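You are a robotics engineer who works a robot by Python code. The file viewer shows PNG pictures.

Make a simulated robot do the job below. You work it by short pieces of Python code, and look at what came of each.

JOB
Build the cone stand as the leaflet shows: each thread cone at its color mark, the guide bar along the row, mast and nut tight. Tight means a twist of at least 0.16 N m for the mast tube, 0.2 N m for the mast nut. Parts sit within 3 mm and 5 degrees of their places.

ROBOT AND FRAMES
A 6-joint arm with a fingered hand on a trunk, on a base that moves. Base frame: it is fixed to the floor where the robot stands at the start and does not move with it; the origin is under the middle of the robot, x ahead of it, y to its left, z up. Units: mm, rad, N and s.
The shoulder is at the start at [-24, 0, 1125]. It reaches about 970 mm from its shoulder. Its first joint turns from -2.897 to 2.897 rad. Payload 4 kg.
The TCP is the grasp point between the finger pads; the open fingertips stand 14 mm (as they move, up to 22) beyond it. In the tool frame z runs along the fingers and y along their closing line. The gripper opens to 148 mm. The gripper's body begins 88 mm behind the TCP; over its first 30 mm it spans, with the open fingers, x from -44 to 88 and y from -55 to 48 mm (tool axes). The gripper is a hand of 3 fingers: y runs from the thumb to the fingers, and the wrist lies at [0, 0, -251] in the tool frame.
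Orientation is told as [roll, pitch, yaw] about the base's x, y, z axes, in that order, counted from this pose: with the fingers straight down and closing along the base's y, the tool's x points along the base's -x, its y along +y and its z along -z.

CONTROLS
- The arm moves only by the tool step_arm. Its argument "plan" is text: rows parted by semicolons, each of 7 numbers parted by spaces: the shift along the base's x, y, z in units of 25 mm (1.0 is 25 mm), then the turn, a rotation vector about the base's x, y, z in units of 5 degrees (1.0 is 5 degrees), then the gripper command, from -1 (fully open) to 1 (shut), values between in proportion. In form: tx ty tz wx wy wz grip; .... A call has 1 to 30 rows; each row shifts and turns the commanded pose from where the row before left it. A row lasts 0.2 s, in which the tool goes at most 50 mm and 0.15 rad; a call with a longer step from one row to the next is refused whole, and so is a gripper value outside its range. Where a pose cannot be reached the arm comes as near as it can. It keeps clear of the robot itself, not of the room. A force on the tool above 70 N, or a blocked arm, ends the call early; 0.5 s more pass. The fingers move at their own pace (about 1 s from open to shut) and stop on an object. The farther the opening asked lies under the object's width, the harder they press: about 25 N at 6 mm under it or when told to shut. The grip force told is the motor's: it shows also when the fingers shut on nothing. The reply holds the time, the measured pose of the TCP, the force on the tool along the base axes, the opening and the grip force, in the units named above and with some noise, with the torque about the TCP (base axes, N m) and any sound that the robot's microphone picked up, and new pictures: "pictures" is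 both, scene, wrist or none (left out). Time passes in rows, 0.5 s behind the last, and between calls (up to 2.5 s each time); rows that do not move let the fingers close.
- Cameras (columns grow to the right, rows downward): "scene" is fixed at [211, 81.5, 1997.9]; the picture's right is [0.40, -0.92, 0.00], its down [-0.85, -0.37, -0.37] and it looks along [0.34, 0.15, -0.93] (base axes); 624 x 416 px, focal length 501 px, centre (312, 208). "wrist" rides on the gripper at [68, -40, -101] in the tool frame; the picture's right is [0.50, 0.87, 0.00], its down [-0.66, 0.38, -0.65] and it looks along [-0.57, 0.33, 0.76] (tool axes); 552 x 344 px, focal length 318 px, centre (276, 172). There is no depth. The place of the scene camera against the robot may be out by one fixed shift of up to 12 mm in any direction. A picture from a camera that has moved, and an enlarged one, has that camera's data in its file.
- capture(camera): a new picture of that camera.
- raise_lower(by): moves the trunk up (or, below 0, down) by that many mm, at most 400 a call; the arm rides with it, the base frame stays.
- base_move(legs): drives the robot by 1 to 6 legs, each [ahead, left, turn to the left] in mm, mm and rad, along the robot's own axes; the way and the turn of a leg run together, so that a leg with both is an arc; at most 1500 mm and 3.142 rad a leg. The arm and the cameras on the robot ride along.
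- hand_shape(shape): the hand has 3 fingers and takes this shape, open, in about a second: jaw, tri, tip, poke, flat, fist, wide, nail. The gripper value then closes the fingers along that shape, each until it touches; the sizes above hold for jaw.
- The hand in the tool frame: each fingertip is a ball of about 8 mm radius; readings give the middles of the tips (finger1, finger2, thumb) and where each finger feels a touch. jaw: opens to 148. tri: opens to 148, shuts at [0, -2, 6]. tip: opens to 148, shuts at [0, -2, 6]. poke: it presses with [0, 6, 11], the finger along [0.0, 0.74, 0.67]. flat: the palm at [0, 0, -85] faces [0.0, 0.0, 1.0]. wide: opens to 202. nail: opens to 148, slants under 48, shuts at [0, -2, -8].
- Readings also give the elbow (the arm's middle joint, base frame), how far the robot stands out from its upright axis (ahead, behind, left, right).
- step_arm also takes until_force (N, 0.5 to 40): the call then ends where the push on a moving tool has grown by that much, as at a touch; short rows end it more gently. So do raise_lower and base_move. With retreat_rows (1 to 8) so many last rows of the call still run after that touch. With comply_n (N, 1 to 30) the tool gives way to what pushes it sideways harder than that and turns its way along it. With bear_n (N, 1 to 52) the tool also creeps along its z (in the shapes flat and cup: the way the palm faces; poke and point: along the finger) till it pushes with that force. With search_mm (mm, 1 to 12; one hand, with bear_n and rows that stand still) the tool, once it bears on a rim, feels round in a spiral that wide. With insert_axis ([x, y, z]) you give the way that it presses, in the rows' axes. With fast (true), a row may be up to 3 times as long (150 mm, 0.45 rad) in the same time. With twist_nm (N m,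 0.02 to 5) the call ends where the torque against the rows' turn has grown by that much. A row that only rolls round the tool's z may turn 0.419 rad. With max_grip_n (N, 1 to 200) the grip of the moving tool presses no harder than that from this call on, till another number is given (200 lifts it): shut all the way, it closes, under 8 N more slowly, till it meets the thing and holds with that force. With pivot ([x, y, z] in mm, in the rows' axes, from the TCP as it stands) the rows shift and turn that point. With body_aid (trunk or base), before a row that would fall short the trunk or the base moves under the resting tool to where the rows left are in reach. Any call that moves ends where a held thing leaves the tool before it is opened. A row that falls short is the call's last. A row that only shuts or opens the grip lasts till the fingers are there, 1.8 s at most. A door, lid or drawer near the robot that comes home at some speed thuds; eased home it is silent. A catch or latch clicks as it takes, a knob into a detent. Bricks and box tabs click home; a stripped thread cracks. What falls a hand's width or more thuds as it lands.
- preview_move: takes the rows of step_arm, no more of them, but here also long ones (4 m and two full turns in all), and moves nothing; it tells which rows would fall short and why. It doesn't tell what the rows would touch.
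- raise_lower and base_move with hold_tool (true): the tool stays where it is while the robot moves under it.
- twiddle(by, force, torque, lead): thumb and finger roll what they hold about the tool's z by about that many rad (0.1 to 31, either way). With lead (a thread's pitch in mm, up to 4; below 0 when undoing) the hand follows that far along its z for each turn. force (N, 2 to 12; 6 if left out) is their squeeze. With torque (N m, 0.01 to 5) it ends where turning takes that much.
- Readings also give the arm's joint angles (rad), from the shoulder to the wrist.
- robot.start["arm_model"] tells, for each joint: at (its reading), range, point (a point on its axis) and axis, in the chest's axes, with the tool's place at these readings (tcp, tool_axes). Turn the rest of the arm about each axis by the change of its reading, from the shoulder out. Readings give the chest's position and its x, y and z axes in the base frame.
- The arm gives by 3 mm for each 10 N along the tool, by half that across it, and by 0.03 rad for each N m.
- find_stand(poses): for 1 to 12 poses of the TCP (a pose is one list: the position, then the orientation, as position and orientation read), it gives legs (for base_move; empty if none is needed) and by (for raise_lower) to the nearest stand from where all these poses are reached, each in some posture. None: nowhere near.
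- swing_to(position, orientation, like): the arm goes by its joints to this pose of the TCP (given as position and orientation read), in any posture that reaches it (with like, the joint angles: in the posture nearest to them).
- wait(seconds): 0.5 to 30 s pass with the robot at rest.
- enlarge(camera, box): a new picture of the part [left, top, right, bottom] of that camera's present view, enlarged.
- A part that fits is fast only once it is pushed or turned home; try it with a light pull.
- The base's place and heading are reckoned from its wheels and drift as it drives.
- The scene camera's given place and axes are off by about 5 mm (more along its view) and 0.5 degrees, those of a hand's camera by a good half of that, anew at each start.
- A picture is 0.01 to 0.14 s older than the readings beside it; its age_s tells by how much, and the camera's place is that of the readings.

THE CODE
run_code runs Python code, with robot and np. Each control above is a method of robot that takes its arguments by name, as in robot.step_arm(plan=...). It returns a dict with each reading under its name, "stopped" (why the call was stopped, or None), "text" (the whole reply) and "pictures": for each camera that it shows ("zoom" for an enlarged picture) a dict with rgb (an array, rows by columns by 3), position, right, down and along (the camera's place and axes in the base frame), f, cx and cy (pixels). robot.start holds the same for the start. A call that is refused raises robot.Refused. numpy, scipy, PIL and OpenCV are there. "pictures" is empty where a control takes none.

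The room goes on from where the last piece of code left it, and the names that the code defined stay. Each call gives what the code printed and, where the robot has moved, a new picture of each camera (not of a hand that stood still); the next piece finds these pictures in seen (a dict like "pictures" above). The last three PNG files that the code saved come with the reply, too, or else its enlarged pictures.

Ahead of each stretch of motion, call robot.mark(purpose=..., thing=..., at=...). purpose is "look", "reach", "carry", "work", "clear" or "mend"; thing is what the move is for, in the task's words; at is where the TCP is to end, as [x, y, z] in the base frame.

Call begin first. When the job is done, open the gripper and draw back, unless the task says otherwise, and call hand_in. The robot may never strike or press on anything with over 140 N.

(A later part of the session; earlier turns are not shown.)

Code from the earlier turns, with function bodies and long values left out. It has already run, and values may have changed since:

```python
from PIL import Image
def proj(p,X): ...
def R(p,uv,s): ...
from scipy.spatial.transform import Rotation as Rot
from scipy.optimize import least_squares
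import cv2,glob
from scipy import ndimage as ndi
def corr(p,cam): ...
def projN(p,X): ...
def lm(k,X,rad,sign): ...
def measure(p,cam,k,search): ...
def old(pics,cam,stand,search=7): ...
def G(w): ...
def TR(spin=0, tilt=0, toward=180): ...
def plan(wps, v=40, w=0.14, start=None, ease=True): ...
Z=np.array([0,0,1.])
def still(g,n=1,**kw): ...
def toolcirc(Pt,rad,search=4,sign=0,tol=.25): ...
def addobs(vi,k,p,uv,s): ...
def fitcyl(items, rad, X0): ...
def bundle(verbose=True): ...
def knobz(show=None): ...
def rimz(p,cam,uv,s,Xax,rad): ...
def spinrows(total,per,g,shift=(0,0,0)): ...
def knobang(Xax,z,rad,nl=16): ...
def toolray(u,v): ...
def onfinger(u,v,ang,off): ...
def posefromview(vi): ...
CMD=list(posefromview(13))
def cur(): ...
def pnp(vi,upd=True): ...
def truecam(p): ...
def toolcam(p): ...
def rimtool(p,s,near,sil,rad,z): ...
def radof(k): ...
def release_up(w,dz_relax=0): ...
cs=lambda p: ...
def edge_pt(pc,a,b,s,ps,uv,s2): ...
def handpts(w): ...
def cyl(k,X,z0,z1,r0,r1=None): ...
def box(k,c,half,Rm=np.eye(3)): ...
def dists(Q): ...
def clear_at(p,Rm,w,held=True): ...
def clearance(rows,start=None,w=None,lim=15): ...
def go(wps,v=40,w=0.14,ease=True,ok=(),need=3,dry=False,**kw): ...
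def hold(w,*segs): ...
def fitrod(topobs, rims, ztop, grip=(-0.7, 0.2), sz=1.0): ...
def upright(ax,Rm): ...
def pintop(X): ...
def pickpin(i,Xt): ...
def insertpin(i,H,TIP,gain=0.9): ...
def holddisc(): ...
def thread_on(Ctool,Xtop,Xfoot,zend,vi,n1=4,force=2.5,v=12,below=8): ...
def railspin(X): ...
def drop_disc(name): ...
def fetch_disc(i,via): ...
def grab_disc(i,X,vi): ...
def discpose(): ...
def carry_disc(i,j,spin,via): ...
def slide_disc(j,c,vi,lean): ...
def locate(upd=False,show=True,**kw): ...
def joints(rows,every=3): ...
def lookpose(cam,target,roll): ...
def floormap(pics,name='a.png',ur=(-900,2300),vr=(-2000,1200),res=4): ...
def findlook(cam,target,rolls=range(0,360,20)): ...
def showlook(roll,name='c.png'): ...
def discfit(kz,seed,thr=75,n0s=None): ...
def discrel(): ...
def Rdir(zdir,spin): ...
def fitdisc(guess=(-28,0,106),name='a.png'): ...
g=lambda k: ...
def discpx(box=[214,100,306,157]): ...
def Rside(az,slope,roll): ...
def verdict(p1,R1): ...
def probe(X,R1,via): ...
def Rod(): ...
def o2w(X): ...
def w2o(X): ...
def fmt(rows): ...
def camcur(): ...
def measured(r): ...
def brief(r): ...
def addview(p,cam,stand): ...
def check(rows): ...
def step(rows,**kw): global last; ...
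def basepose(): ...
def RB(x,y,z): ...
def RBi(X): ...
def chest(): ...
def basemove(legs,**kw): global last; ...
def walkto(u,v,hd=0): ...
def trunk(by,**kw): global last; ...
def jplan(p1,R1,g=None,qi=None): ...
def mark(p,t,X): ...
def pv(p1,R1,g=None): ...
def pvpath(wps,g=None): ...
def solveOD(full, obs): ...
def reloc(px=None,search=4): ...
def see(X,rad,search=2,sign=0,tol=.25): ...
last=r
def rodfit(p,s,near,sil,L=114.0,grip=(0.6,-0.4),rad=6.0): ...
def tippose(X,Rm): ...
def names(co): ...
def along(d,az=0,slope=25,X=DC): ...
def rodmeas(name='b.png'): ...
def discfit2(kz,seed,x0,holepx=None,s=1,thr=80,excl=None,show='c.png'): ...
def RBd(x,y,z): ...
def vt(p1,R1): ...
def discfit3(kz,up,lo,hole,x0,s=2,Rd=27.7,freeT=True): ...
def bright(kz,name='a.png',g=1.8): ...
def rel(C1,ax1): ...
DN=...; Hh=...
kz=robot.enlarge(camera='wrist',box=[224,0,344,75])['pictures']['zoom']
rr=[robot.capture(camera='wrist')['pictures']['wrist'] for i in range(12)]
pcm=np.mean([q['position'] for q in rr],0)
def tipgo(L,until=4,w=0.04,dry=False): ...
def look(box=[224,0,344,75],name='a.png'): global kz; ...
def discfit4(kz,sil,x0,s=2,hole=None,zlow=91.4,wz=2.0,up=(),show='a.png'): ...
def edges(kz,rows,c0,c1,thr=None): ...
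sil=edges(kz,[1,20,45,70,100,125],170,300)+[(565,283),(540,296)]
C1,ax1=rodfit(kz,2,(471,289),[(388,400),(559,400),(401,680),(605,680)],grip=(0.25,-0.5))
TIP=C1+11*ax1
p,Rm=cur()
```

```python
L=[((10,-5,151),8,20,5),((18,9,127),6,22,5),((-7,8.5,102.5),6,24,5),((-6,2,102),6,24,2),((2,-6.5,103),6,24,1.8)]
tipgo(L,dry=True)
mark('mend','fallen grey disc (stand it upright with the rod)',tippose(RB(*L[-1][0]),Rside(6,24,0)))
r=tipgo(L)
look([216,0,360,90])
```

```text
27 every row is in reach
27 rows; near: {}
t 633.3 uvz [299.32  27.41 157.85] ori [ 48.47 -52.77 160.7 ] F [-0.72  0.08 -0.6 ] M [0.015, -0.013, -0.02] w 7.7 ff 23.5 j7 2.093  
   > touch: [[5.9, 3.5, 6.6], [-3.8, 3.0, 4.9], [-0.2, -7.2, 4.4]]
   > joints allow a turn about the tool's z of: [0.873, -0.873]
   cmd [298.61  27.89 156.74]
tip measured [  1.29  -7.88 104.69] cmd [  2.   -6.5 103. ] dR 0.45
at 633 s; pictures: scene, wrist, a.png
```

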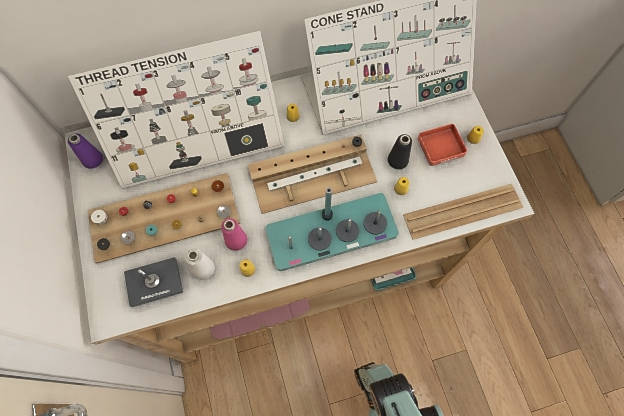

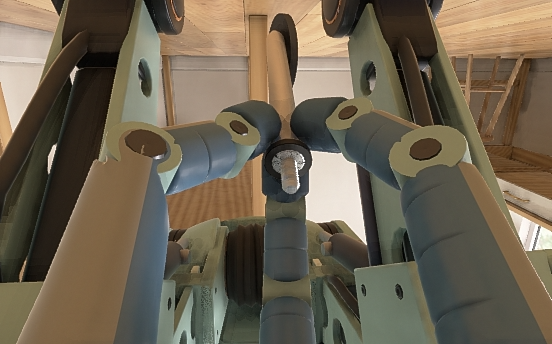

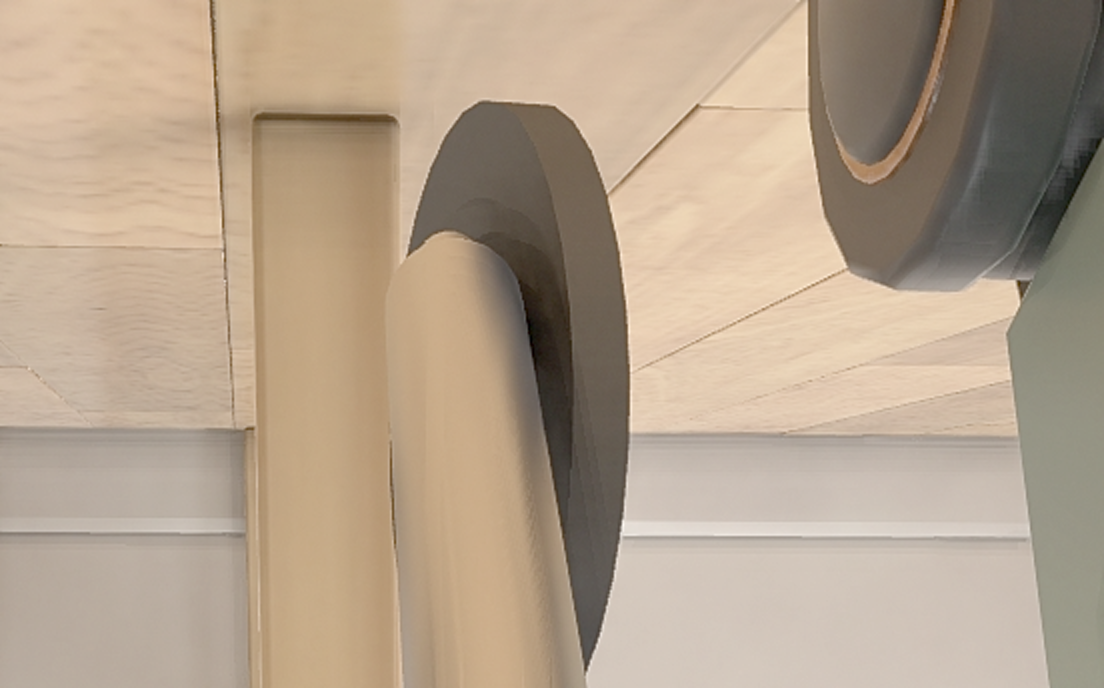

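```python
sil=[(481,101),(460,118),(440,150),(420,205),(409,250),(520,103),(556,106),(578,130),(598,172),(615,232),(627,320),(630,400),(625,510),(612,595),(597,650),(586,673)]
Hh,DN=discfit4(kz,sil,(RB(0,-14,119),RBd(.15,.98,.05)),up=[(520,118),(540,160),(558,225),(570,310),(572,400),(568,500)],wz=0.3)
C1,ax1=rodfit(kz,2,(455,237),[(386,330),(528,330),(402,680),(586,680)],grip=(0.25,-0.5));tp,d,e,w_=rel(C1,ax1)
```

```text
hole [ -0.79  -9.01 116.94] n [0.19 0.98 0.  ] top [ -0.79  -9.02 144.64] bottom [ -1.75 -13.92  89.24] res [0.7, -0.9, -0.4, 0.1, 0.7, -0.7, 0.9, -1.4, -1.6, -0.6, -0.3, -0.2, 0.9, 1.4, 1.1, -1.3, 2.0, 0.3, 0.5, 0.7, -1.1, -0.7, -0.6]
grip [ 0.56 -0.24  6.  ] shoulder [  0.64  -5.5  113.93] tilt [ 0.04 -2.78] res [ 0.1 -0.3 -0.4  0.2  0.3  0.4  0.4  0.1]
tip [  2.09  -6.58 102.7 ] rel hole: rear 4.1 down 13.8 height 2.9 alpha 13.0 deflection [ 0.31 -0.08  0.05]
at 633 s; pictures: a.png
```

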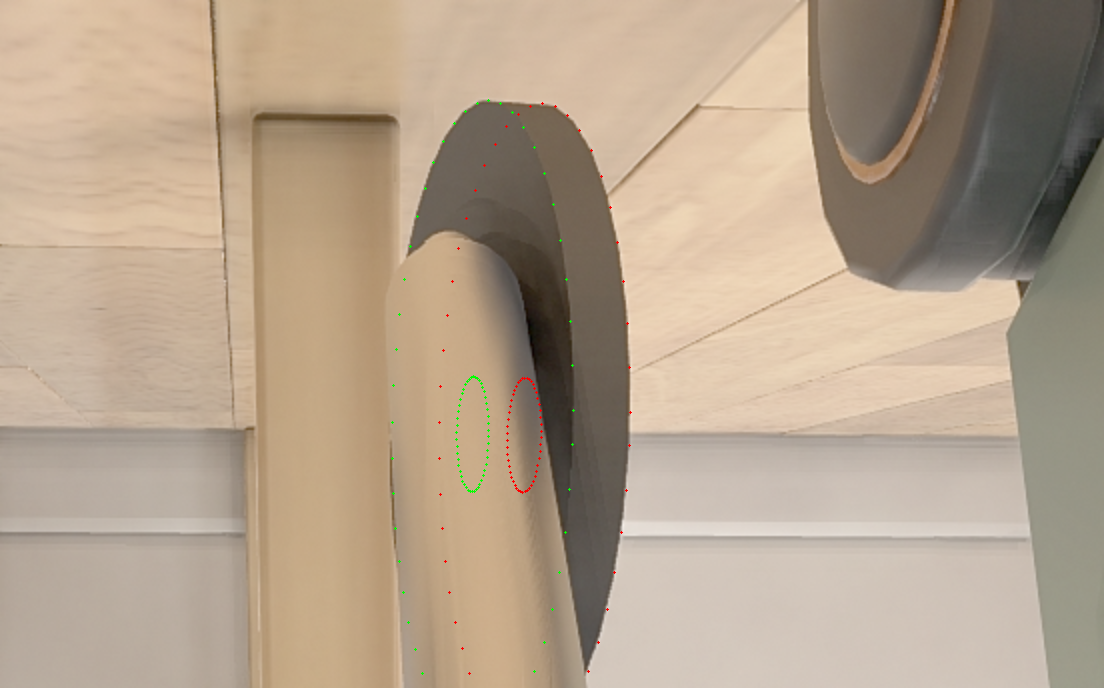

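```python
L=[((7,1,105),6,24,2.5),((24,4,132),6,21,5),((8,-3,157),6.5,17,5),((-21,-10.3,149.5),7,16,4),((-24,-10.7,146.3),7,16,2)]
tipgo(L,dry=True)
for az in (6,7,8):
  for sl in (16,17): print(az,sl,[''.join(vt(tippose(RB(x_,-11,z),Rside(az,sl,0)),Rside(az,sl,0))[0] for x_ in [-18,-21,-24,-27,-30]) for z in (149,146,142)])
mark('mend','fallen grey disc (roll it forward with the rod)',tippose(RB(*L[-1][0]),Rside(7,16,0)))
r=tipgo(L)
look()
```

```text
25 every row is in reach
6 16 ['YY...', 'YY...', 'YYY..']
6 17 ['Y....', 'YY...', 'YYY..']
7 16 ['YY...', 'YYY..', 'YYYY.']
7 17 ['Y....', 'YY...', 'YYYY.']
8 16 ['YYYY.', 'YYYY.', 'YYYYY']
8 17 ['YYY..', 'YYY..', 'YYYY.']
25 rows; near: {}
t 639.0 uvz [300.53   8.71 183.94] ori [ 60.05 -56.67 151.88] F [ 0.03  0.5  -0.5 ] M [-0.005, -0.022, 0.02] w 7.8 ff 25.1 j7 2.094  
   > touch: [[4.7, 2.2, 5.5], [-4.0, 2.8, 4.0], [-0.7, -7.0, 5.0]]
   > joints allow a turn about the tool's z of: [0.0, 0.0]
   cmd [299.93   8.08 183.83]
tip measured [-23.33 -11.67 146.4 ] cmd [-24.  -10.7 146.3] dR 0.18
at 639 s; pictures: scene, wrist, a.png
```

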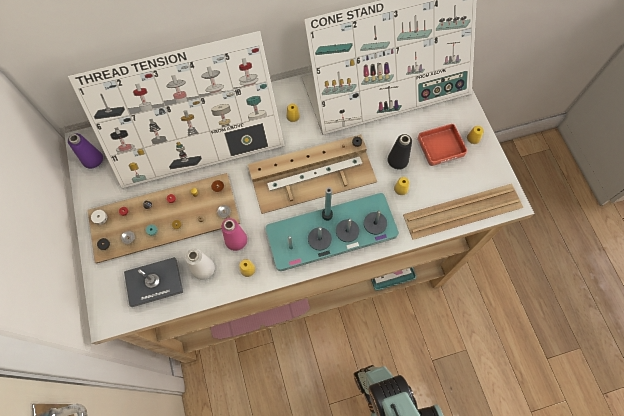

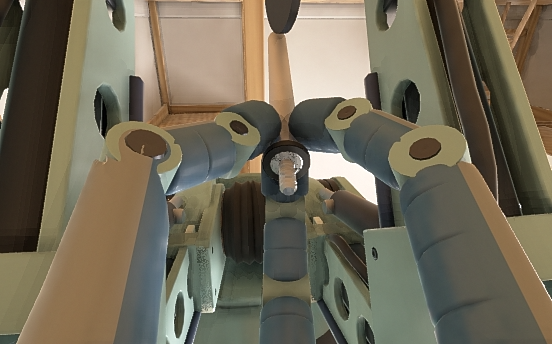

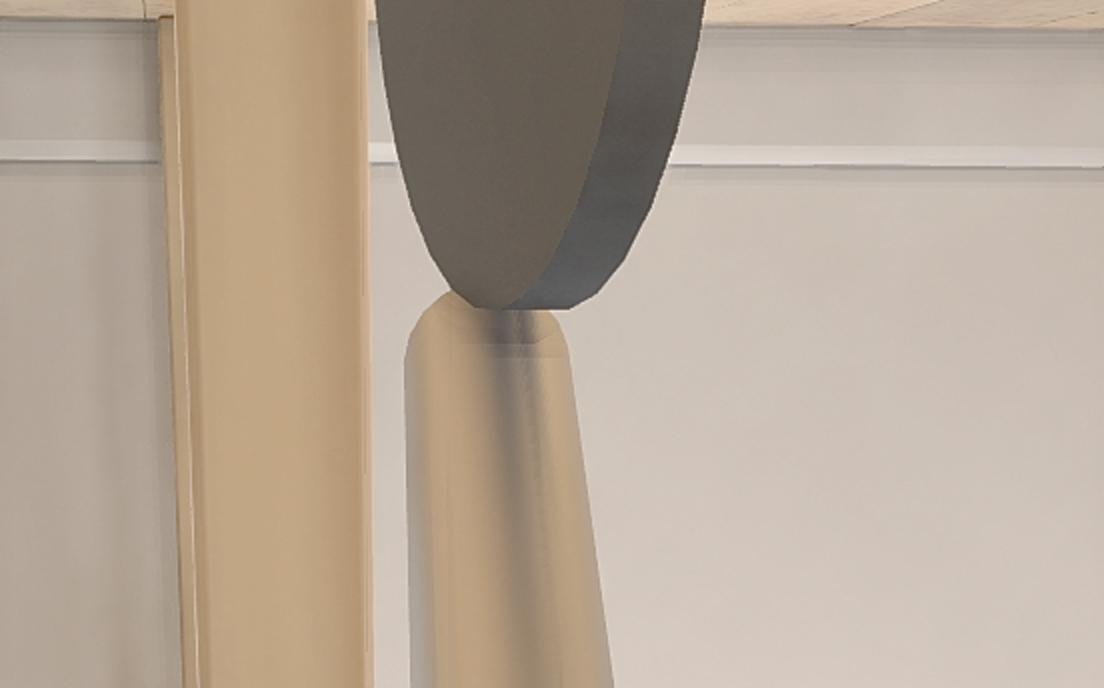

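```python
sil=[(376,2),(382,70),(394,145),(411,212),(432,260),(450,290),(476,308),(520,309),(567,309),(598,292),(625,255),(651,207),(675,135),(692,65),(704,2)]
Hh,DN=discfit4(kz,sil,(Hh,DN),up=[(625,2),(612,90),(592,165),(570,225),(545,272),(520,298)],wz=0.0,show=None)
p,Rm=cur();pc=toolcam(kz)
def rodsil(kz,sil,s=2):
    # sideways tilt only, from silhouettes
    pc=toolcam(kz);side=np.array(pc['right']);g=np.array([.4,-.3,6.])
    def f(x):
        a=TIP+side*x[0]-g;a/=np.linalg.norm(a);r=[]
        for uv in sil:
            o,d=R(pc,uv,s);n=np.cross(d,a);n/=np.linalg.norm(n);r.append(abs((g+side*x[1]-o)@n)-6)
        return r
    s_=least_squares(f,[0,0]);print(s_.x,s_.fun);return TIP+side*s_.x.sum()
tp=rodsil(kz,[(405,400),(573,400),(411,680),(613,680)]);print('tip',RBi(p+Rm@tp))
TIP=tp;RAX=(tp-np.array([.4,-.3,6.]));RAX/=np.linalg.norm(RAX)
t0=RBi(p+Rm@tp)
L=[(t0+np.array([0.5,-0.5,-3.2]),7,17,1.2),(t0+np.array([20,-2.5,-2.5]),7,18,1.6)]
mark('mend','fallen grey disc (roll it forward with the rod)',tippose(RB(*L[-1][0]),Rside(7,18,0)))
r=tipgo(L)
look()
```

```text
hole [-10.81 -10.89 117.51] n [ 0.2   0.98 -0.01] top [-10.77 -10.71 145.21] bottom [-11.85 -15.96  89.84] res [-0.9, -0.1, 0.3, 0.9, -0.2, 1.3, 0.0, -1.6, -0.4, 0.8, -0.6, 1.1, 0.2, -0.3, -0.0, -1.9, 0.9, 0.4, 0.4, 0.8, -0.6, -0.0]
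[ 1.45 -0.15] [-0.09 -0.1  -0.04 -0.03]
tip [-23.84 -12.   146.3 ]
15 rows; near: {}
t 642.5 uvz [302.77  27.5  185.89] ori [ 56.89 -55.98 154.69] F [ 0.59 -0.23  0.7 ] M [-0.05, 0.003, -0.02] w 7.8 ff 25.0 j7 2.087  
   > touch: [[4.4, 2.8, 5.0], [-4.1, 3.0, 4.9], [-0.1, -6.8, 5.3]]
   > joints allow a turn about the tool's z of: [0.349, -0.175]
   cmd [302.72  26.69 185.46]
tip measured [ -3.04 -14.75 144.31] cmd [ -3.84 -14.5  143.8 ] dR 0.13
at 643 s; pictures: scene, wrist, a.png
```

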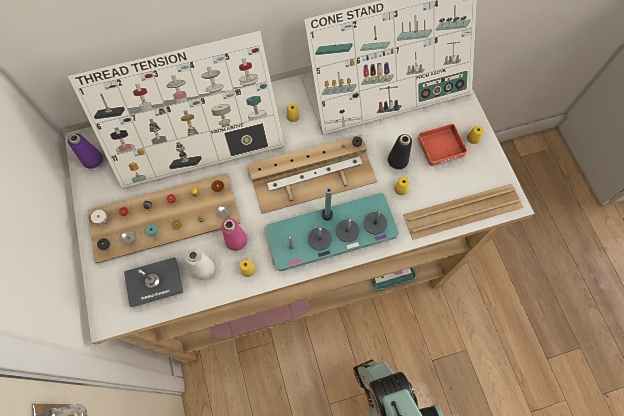

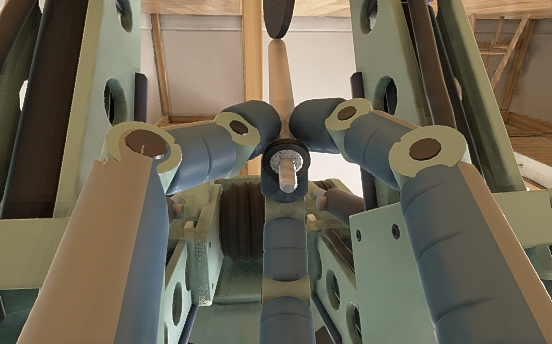

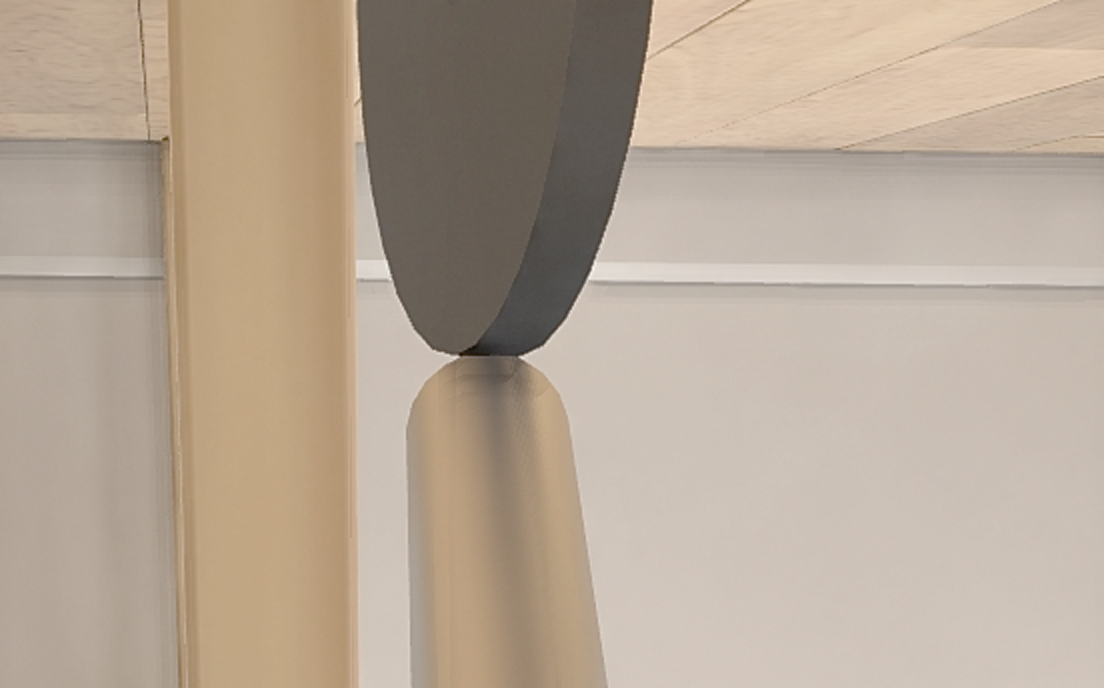

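```python
sil=[(358,2),(360,80),(368,165),(380,235),(395,292),(413,332),(433,350),(455,355),(490,356),(520,356),(543,347),(568,316),(592,268),(613,205),(630,135),(643,65),(653,2)]
Hh,DN=discfit4(kz,sil,(Hh,DN),up=[(574,2),(567,70),(554,145),(537,215),(517,275),(495,320),(475,345)],wz=0.0)
C1,ax1=rodfit(kz,2,(488,352),[(407,450),(573,450),(411,680),(607,680)],grip=(0.25,-0.5));tp,d,e,w_=rel(C1,ax1)
p,Rm=cur();print('shoulder',RBi(p+Rm@C1))
print(robot.wait(seconds=1)['mean force'])
```

```text
hole [  3.88 -11.76 118.44] n [ 0.17  0.99 -0.02] top [  3.98 -11.13 146.14] bottom [  2.93 -17.31  90.86] res [-0.9, -0.0, -0.1, -0.1, 0.9, 2.0, -0.3, -0.9, -0.8, -1.2, 0.9, 0.4, 0.5, -0.1, -0.5, -0.5, 0.7, -1.4, 0.3, 0.4, 0.2, 0.3, 0.4, 0.5, -0.0]
grip [ 0.2  -0.48  6.  ] shoulder [ -2.89  -2.07 114.07] tilt [-1.64 -0.84] res [ 0.1 -0.4 -0.5 -0.1 -0.1 -0.1  0.   0.2]
tip [ -5.51 -14.88 148.41] rel hole: rear -0.9 down -31.1 height -5.3 alpha 14.0 deflection [-4.18  2.58  0.19]
shoulder [  4.97 -13.89 151.63]
[0.01, 0.01, 0.1]
at 644 s; pictures: scene, wrist, a.png
```

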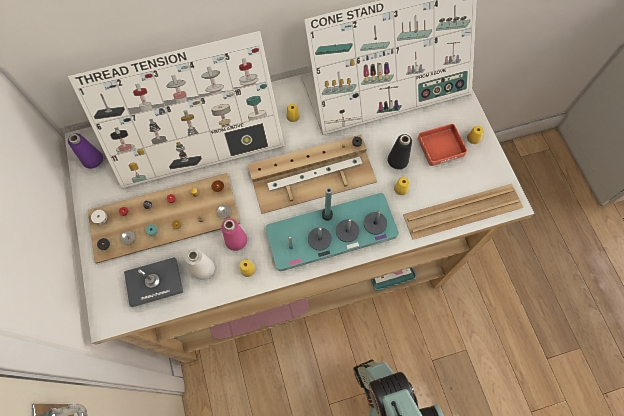

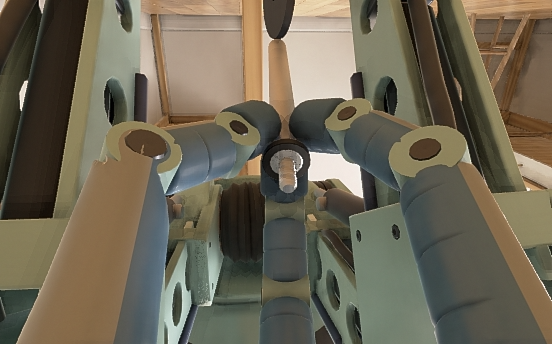

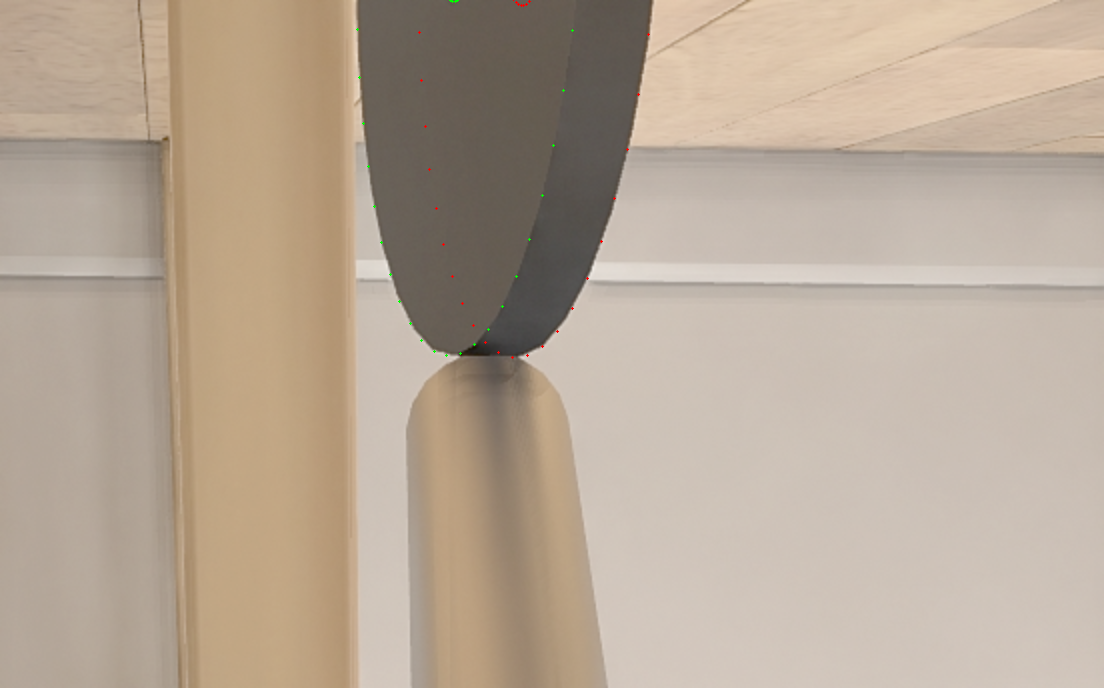

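```python
t0=RBi(cur()[0]+cur()[1]@TIP);print(t0)
L=[(t0+np.array([0,0,9.]),7.5,16.5,2.5),(t0+np.array([-18.5,-0.5,3.5]),8.5,16,3.5)]
tipgo(L,dry=True)
mark('mend','fallen grey disc (roll it forward with the rod)',tippose(RB(*L[-1][0]),Rside(8.5,16,0)))
r=tipgo(L)
look()
```

```text
[ -3.84 -14.5  143.8 ]
10 every row is in reach
10 rows; near: {}
t 646.0 uvz [300.79   9.25 184.85] ori [ 60.22 -56.78 153.37] F [ 0.73 -1.   -0.1 ] M [-0.001, 0.014, 0.02] w 7.9 ff 25.6 j7 2.096  
   > touch: [[4.9, 3.0, 5.3], [-4.6, 1.8, 4.2], [-0.3, -7.2, 4.8]]
   > joints allow a turn about the tool's z of: [0.0, 0.0]
   cmd [299.84   9.26 184.83]
tip measured [-22.41 -16.2  147.63] cmd [-22.34 -15.   147.3 ] dR 0.19
at 646 s; pictures: scene, wrist, a.png
```

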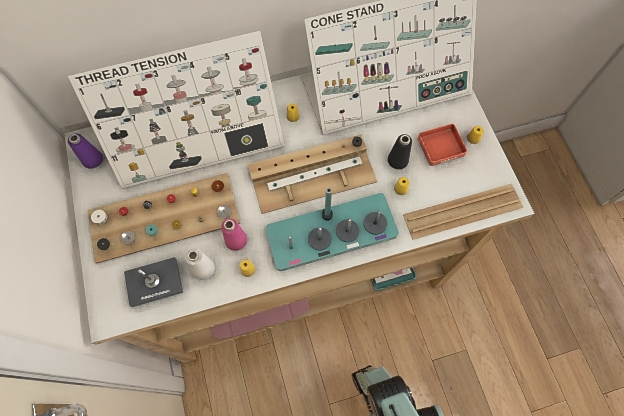

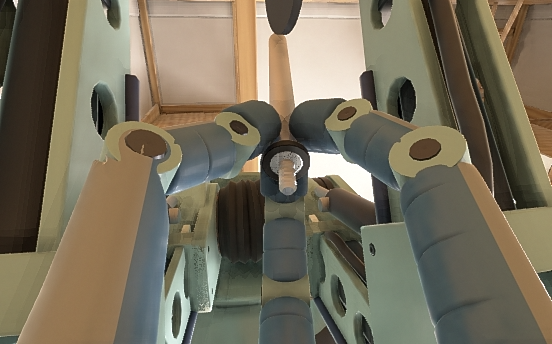

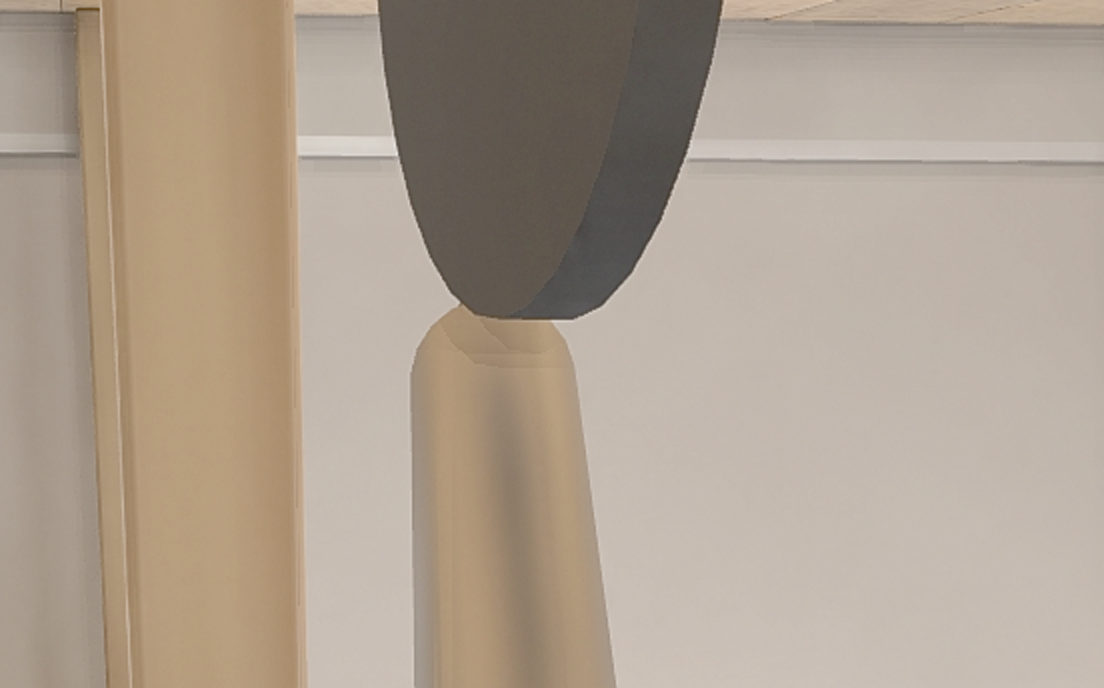

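```python
sil=[(378,2),(383,75),(395,150),(411,213),(431,262),(450,292),(475,313),(495,318),(535,319),(572,319),(602,305),(632,272),(661,222),(687,155),(708,80),(722,2)]
Hh,DN=discfit4(kz,sil,(Hh,DN),up=[(639,2),(628,80),(610,155),(588,218),(562,268),(535,300)],wz=0.0)
C1,ax1=rodfit(kz,2,(492,306),[(411,420),(583,420),(415,680),(615,680)],grip=(0.25,-0.5));tp,d,e,w_=rel(C1,ax1)
TIP=C1+11*ax1;RAX=ax1
```

```text
hole [ -0.34 -12.64 118.8 ] n [ 0.18  0.98 -0.01] top [ -0.3 -12.4 146.5] bottom [ -1.29 -17.8   91.15] res [-2.4, 0.1, 0.9, 1.5, 1.1, 0.7, -0.5, -1.3, -0.4, 0.0, -0.2, -0.2, 0.7, 0.9, 1.1, -0.7, -3.2, 0.2, 1.3, 1.5, 0.7, -0.8, -0.0]
grip [ 0.13 -0.5   6.  ] shoulder [  0.21  -3.34 113.89] tilt [ 0.04 -1.51] res [-0.1  0.5  0.5 -0.3 -0.4 -0.2 -0.  -0.1]
tip [-22.6 -15.7 148.5] rel hole: rear 11.3 down -34.7 height -7.3 alpha 16.6 deflection [-0.77  1.19  0.01]
at 646 s; pictures: a.png
```

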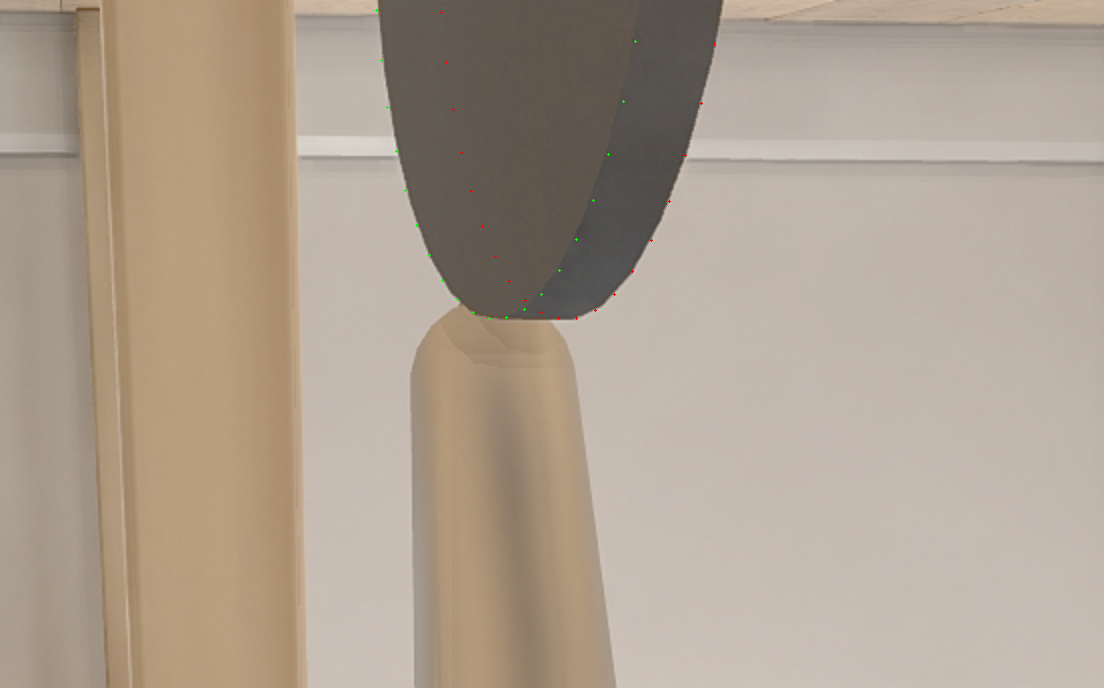

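```python
L=[((-22.6,-15.4,144.2),8.5,16.8,1.5),((5,-19.6,146.0),5.5,18,2.0)]
tipgo(L,dry=True)
mark('mend','fallen grey disc (roll it forward with the rod)',tippose(RB(*L[-1][0]),Rside(5.5,18,0)))
r=tipgo(L)
look()
```

```text
18 every row is in reach
18 rows; near: {}
t 650.1 uvz [311.08  36.15 186.57] ori [ 56.61 -55.98 153.54] F [-0.27 -1.73  0.  ] M [-0.064, 0.001, -0.04] w 7.9 ff 25.1 j7 2.075  
   > touch: [[5.2, 2.6, 4.3], [-3.4, 2.9, 5.1], [-1.0, -6.4, 4.3]]
   > joints allow a turn about the tool's z of: [0.349, 0.0]
   cmd [310.28  36.06 186.47]
tip measured [  5.17 -21.14 146.04] cmd [  5.  -19.6 146. ] dR 0.39
at 650 s; pictures: scene, wrist, a.png
```

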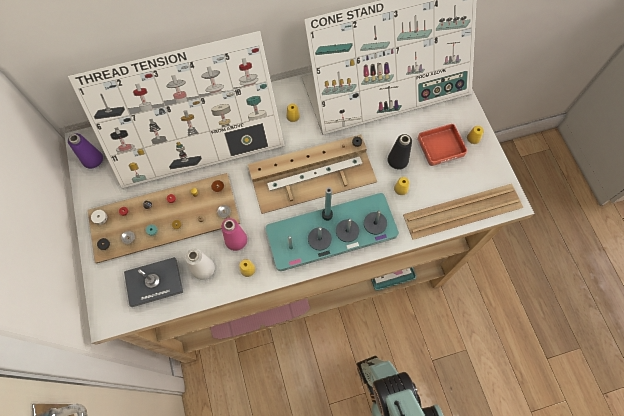

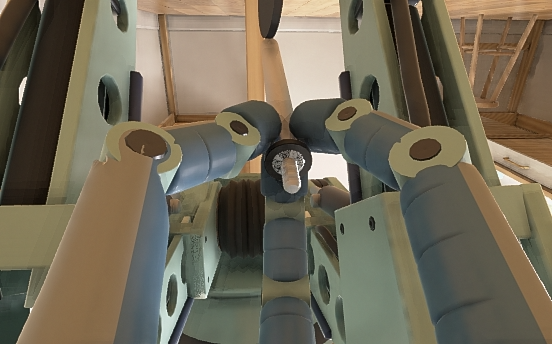

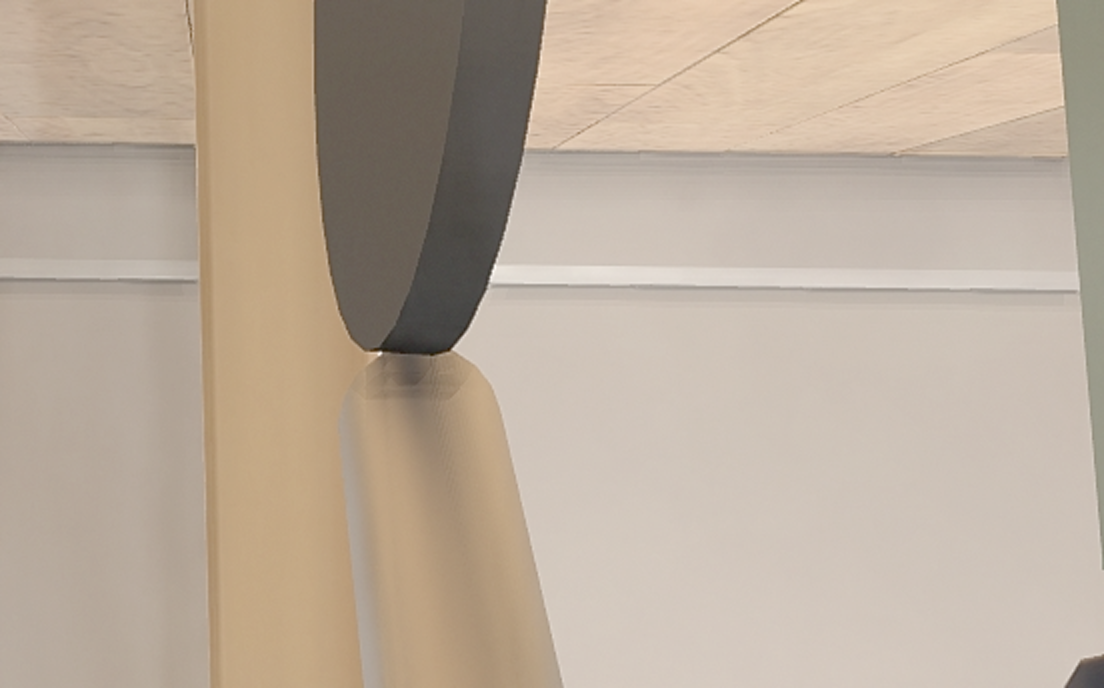

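```python
sil=[(315,2),(315,80),(317,165),(323,240),(334,295),(350,333),(366,349),(405,353),(447,353),(468,330),(490,283),(510,218),(526,145),(538,70),(546,2)]
Hh,DN=discfit4(kz,sil,(Hh+RBd(14,0,0),DN),up=[(466,2),(459,75),(447,155),(432,225),(415,285),(398,325)],wz=0.0)
C1,ax1=rodfit(kz,2,(420,345),[(340,450),(508,450),(363,680),(563,680)],grip=(0.25,-0.5));tp,d,e,w_=rel(C1,ax1)
p,Rm=cur();print('shoulder',RBi(p+Rm@C1),'mid',RBi(p+Rm@(C1-20*ax1)))
```

```text
hole [ 12.89 -11.52 119.18] n [ 0.13  0.99 -0.06] top [ 13.1  -10.01 146.84] bottom [ 12.01 -17.98  91.8 ] res [-1.3, -1.1, 0.6, 2.2, 1.6, -0.6, -1.3, -0.2, 0.3, 0.1, 0.5, 0.8, 0.6, -0.0, -0.9, -1.5, 0.1, 0.6, 0.2, 0.3, 0.2, 0.0]
grip [-1.35  0.66  6.  ] shoulder [  3.91 -13.56 114.74] tilt [ 2.75 -7.42] res [-1.2 -6.3 -7.5 -4.  -2.7 -2.3  1.7  2.6]
tip [  6.4  -11.65 136.94] rel hole: rear -1.5 down -18.7 height -2.0 alpha 5.7 deflection [  4.22 -11.35   0.75]
shoulder [ 16.45 -11.66 141.41] mid [ 34.72 -11.69 149.54]
at 650 s; pictures: a.png
```

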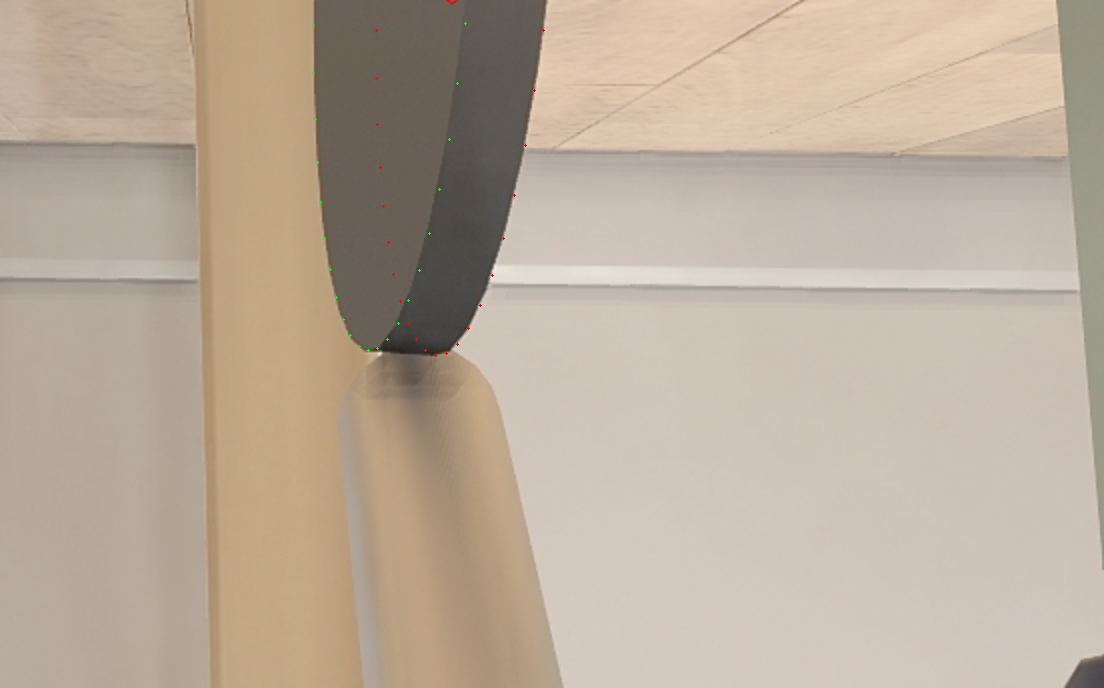

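```python
L=[((5,-18.5,151),5.5,17,1.5),((6,-13,156),6,16.5,2.5),((12,0,154),6,18,4),((16,3,132),7,22,5)]
tipgo(L,dry=True)
mark('mend','fallen grey disc (steer it with the rod)',tippose(RB(*L[-1][0]),Rside(7,22,0)))
r=tipgo(L)
look([216,0,360,90])
```

```text
13 every row is in reach
13 rows; near: {}
t 653.3 uvz [286.05  44.57 181.09] ori [ 50.76 -53.69 159.39] F [ 0.4   0.32 -0.1 ] M [0.044, -0.01, 0.01] w 8.3 ff 25.8 j7 2.101  
   > touch: [[5.6, 2.4, 4.8], [-3.8, 3.3, 5.0], [-0.4, -6.1, 4.5]]
   > joints allow a turn about the tool's z of: [0.175, -0.524]
   cmd [285.02  43.88 180.62]
tip measured [ 16.68   2.17 132.47] cmd [ 16.   3. 132.] dR 0.1
at 653 s; pictures: scene, wrist, a.png
```

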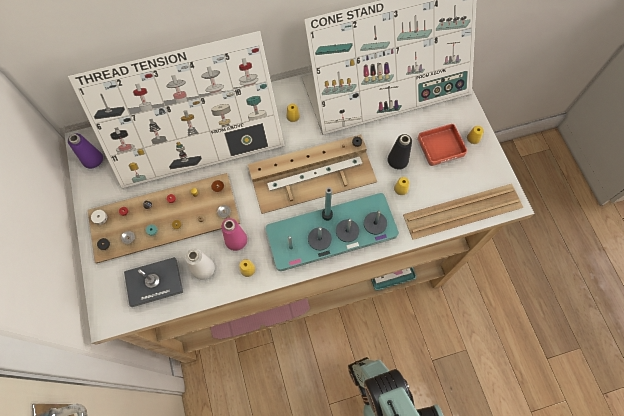

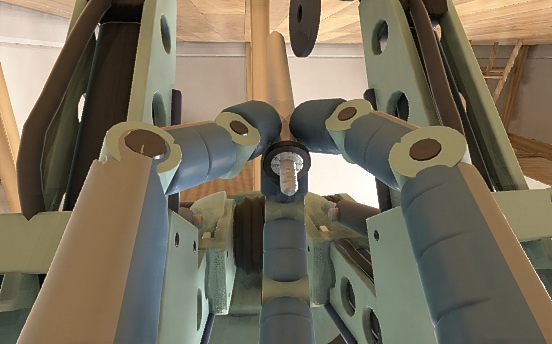

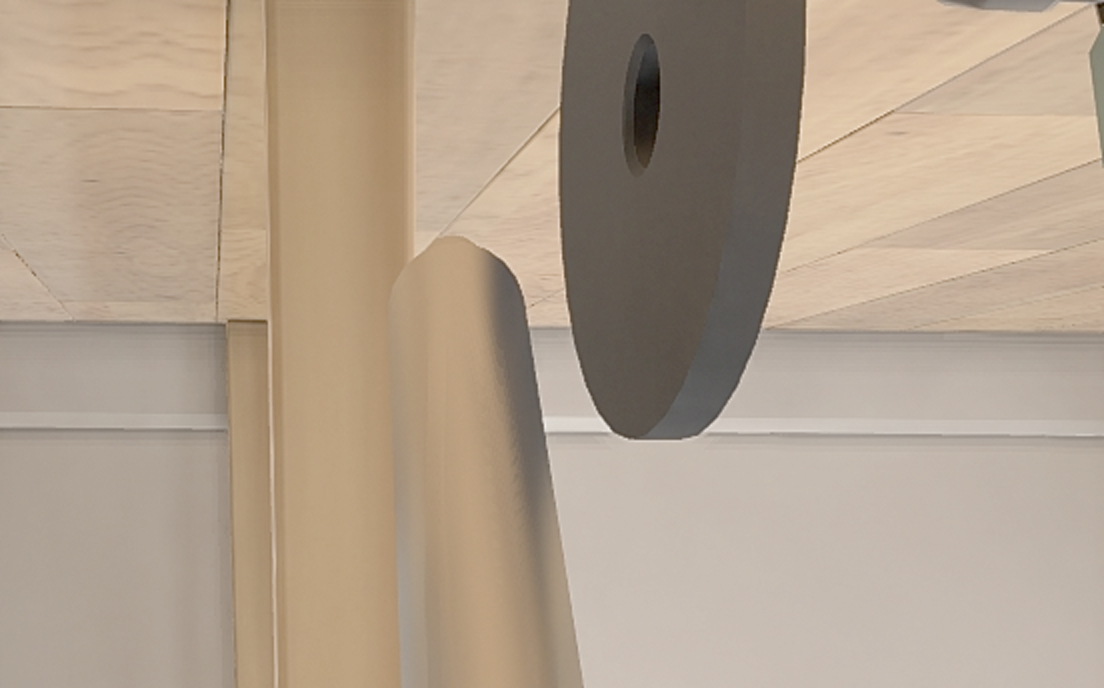

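```python
sil=[(568,2),(562,80),(559,170),(562,250),(571,325),(585,385),(603,420),(618,435),(650,439),(690,439),(706,430),(735,395),(757,345),(775,280),(789,210),(800,120),(806,30)]
Hh,DN=discfit4(kz,sil,(Hh,DN),up=[(746,20),(741,120),(729,220),(712,305),(690,375),(665,418)],hole=(642,104),wz=0.0)
C1,ax1=rodfit(kz,2,(458,245),[(389,340),(532,340),(400,680),(583,680)],grip=(0.25,-0.5));tp,d,e,w_=rel(C1,ax1)
TIP=C1+11*ax1;RAX=ax1
```

```text
hole [ 18.34 -11.77 117.58] n [0.1  0.99 0.  ] top [ 18.34 -11.77 145.28] bottom [ 17.83 -16.74  89.88] res [0.5, -0.4, 0.1, 0.4, 0.6, 1.6, 0.4, 0.1, -0.5, 0.0, -0.7, 0.7, 0.6, -0.7, -1.1, -1.8, -1.0, 0.2, -0.1, 0.2, 0.8, 1.8, 0.5, -2.0, 0.5, -0.0]
grip [ 0.33 -0.57  6.  ] shoulder [  0.25  -4.92 113.86] tilt [-0.04 -2.31] res [-0.   0.1  0.1  0.2  0.2  0.1 -0.1 -0.1]
tip [ 16.18   4.53 131.19] rel hole: rear -1.9 down -14.0 height 16.0 alpha 9.8 deflection [ 0.03 -1.74 -0.03]
at 653 s; pictures: a.png
```

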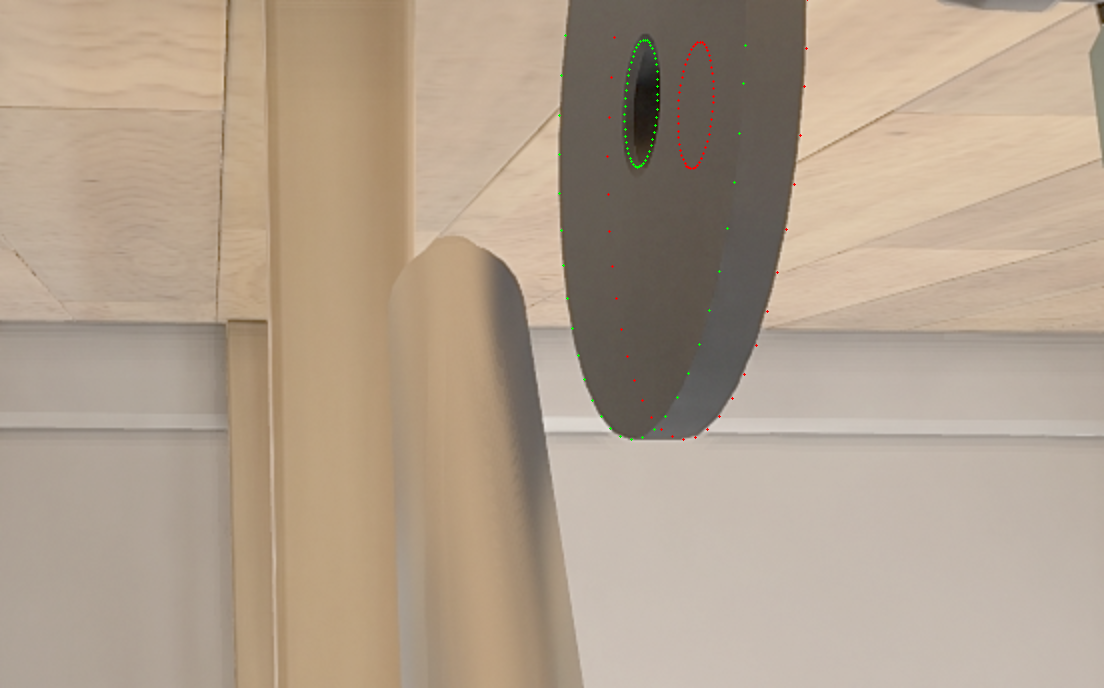

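```python
def vt2(p1,R1,g):
    t=pv(p1,R1,g)
    return 'Y' if 'every row' in t else ('P' if 'another posture' in t else ('T' if 'in reach with the trunk' in t else '.'))
XS=[70,85,100,115,130,150,170,190,210]
for roll in [-30,30]:
  for sl in [40,50,60,70,80]:
    Rm=Rside(0,sl,roll);print('roll',roll,'slope',sl,''.join(vt2(RB(x_,-22,118)-Rm[:,2]*23.5,Rm,G(40)) for x_ in XS),RBi(RB(0,0,0)+Rm[:,1]).round(2))
for sl in [18,22,26,30,34,38,42]:
    Rm=Rside(2,sl,0);print('rod slope',sl,''.join(vt2(tippose(RB(x_,-18,138),Rm),Rm,1) for x_ in [-20,-10,0,10,20,40,60,80,100,120,140]))
Image.fromarray(np.asarray(kz['rgb'])[::4,::4]).save('a.png')
```

```text
roll -30 slope 40 ...TYYYYY [ 0.   -1.   -0.01]
roll -30 slope 50 ....YYYYY [ 0.01 -1.   -0.  ]
roll -30 slope 60 ....TYYYY [ 0.01 -1.   -0.  ]
roll -30 slope 70 .....TYYY [ 0.01 -1.   -0.  ]
roll -30 slope 80 .....TTTP [ 0.01 -1.   -0.  ]
roll 30 slope 40 .TYYYYYYY [-0.55 -0.51  0.66]
roll 30 slope 50 ...YYYYYY [-0.66 -0.51  0.55]
roll 30 slope 60 ...TTYYYY [-0.75 -0.51  0.43]
roll 30 slope 70 .....TYYY [-0.81 -0.51  0.3 ]
roll 30 slope 80 .....TTTP [-0.85 -0.51  0.15]
rod slope 18 ...YYY.....
rod slope 22 ....YYYY...
rod slope 26 ....TYYYYY.
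rod slope 30 .....YYYYYY
rod slope 34 ....TTYYYYY
rod slope 38 .....TTYYYY
rod slope 42 ......TTYYY
at 653 s; pictures: scene, wrist, a.png
```

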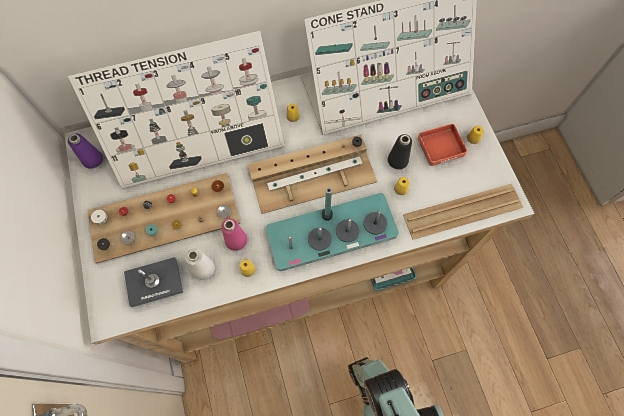

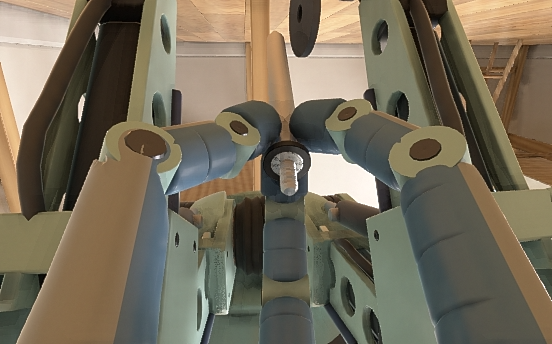

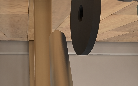

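```python
def rodd(az,sl): return RBi(RB(0,0,0)+Rside(az,sl,0)@RAX)
def stroke(c,hd,L0,az,sl,pre=2.2,yoff=0,bend=6,n=6):
    # c: middle of the standing disc (robot frame); returns tip waypoints: hover, then the stroke
    h=np.array([np.cos(np.radians(hd)),np.sin(np.radians(hd)),0]);lat=np.array([-h[1],h[0],0]);out=[];ds=np.radians(sl[1]-sl[0])
    d0=rodd(az[0],sl[0]);d1=rodd(az[1],sl[1]);cr=-(d0+d1)@lat/2;D=L0-11+27.7*ds*1.0;print('travel',D,'crossing drift',cr*D)
    for t in np.r_[-1,np.linspace(0,1,n)]:
        pr=-4 if t<0 else pre;t=max(t,0);a=az[0]+(az[1]-az[0])*t;s=sl[0]+(sl[1]-sl[0])*t;d=rodd(a,s);sr=np.arcsin(-d[2])
        A=c+h*D*t+(33.7-pr)*(-np.sin(sr)*h+np.cos(sr)*Z)+lat*(yoff+np.clip(cr*D/2,-2,2)-cr*D*t)
        out.append((A+d*(L0+(11-L0)*t),a,s,3.0 if len(out)>1 else 1.6))
    b=np.radians(bend);D2=D+27.7*(sr-b);A=c+h*D2+(27.7-pre)*(-np.sin(b)*h+np.cos(b)*Z)+6*(-np.sin(sr)*h+np.cos(sr)*Z)+lat*(yoff+np.clip(cr*D/2,-2,2)-cr*D)
    out.append((A+d*11,a,s,2.5));print('disc ends at',c+h*D2);return out
cD=RBi(Hh-2.5*DN);cD[2]=118.0
S=stroke(cD,-5,27,(6,3),(18,19.5),yoff=0.6)
for a in S: print(a)
L=[((8,1,152),6,18.5,4),((2,-11,156),6,18,4),(S[0][0]+np.array([0,0.5,0]),S[0][1],S[0][2],4)]
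tipgo(L+S[1:],dry=True);tipgo(L+S[1:2],dry=True)
```

```text
travel 16.725184304203644 crossing drift 2.0118719162006706
disc ends at [ 41.78 -16.33 118.  ]
(array([-19.52, -13.29, 144.79]), 6, 18.0, 1.6)
(array([-17.5 , -13.47, 138.93]), np.float64(6.0), np.float64(18.0), 1.6)
(array([-11.31, -13.71, 139.81]), np.float64(5.4), np.float64(18.3), 3.0)
(array([ -5.13, -14.01, 140.71]), np.float64(4.8), np.float64(18.6), 3.0)
(array([  1.05, -14.38, 141.65]), np.float64(4.199999999999999), np.float64(18.9), 3.0)
(array([  7.22, -14.81, 142.62]), np.float64(3.5999999999999996), np.float64(19.2), 3.0)
(array([ 13.38, -15.3 , 143.62]), np.float64(3.0), np.float64(19.5), 3.0)
(array([ 26.69, -16.46, 145.11]), np.float64(3.0), np.float64(19.5), 2.5)
35 would fall short: row 13 (row 13: the arm would meet the robot's body; short by 3.0 mm and 0.0 rad; another posture of the arm reaches the last pose; with body_aid the robot looks for a place from which the rows are in reach)
19 would fall short: row 13 (row 13: the arm would meet the robot's body; short by 4.0 mm and 0.0 rad; another posture of the arm reaches the last pose; with body_aid the robot looks for a place from which the rows are in reach)
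at 653 s; pictures: scene, wrist
```

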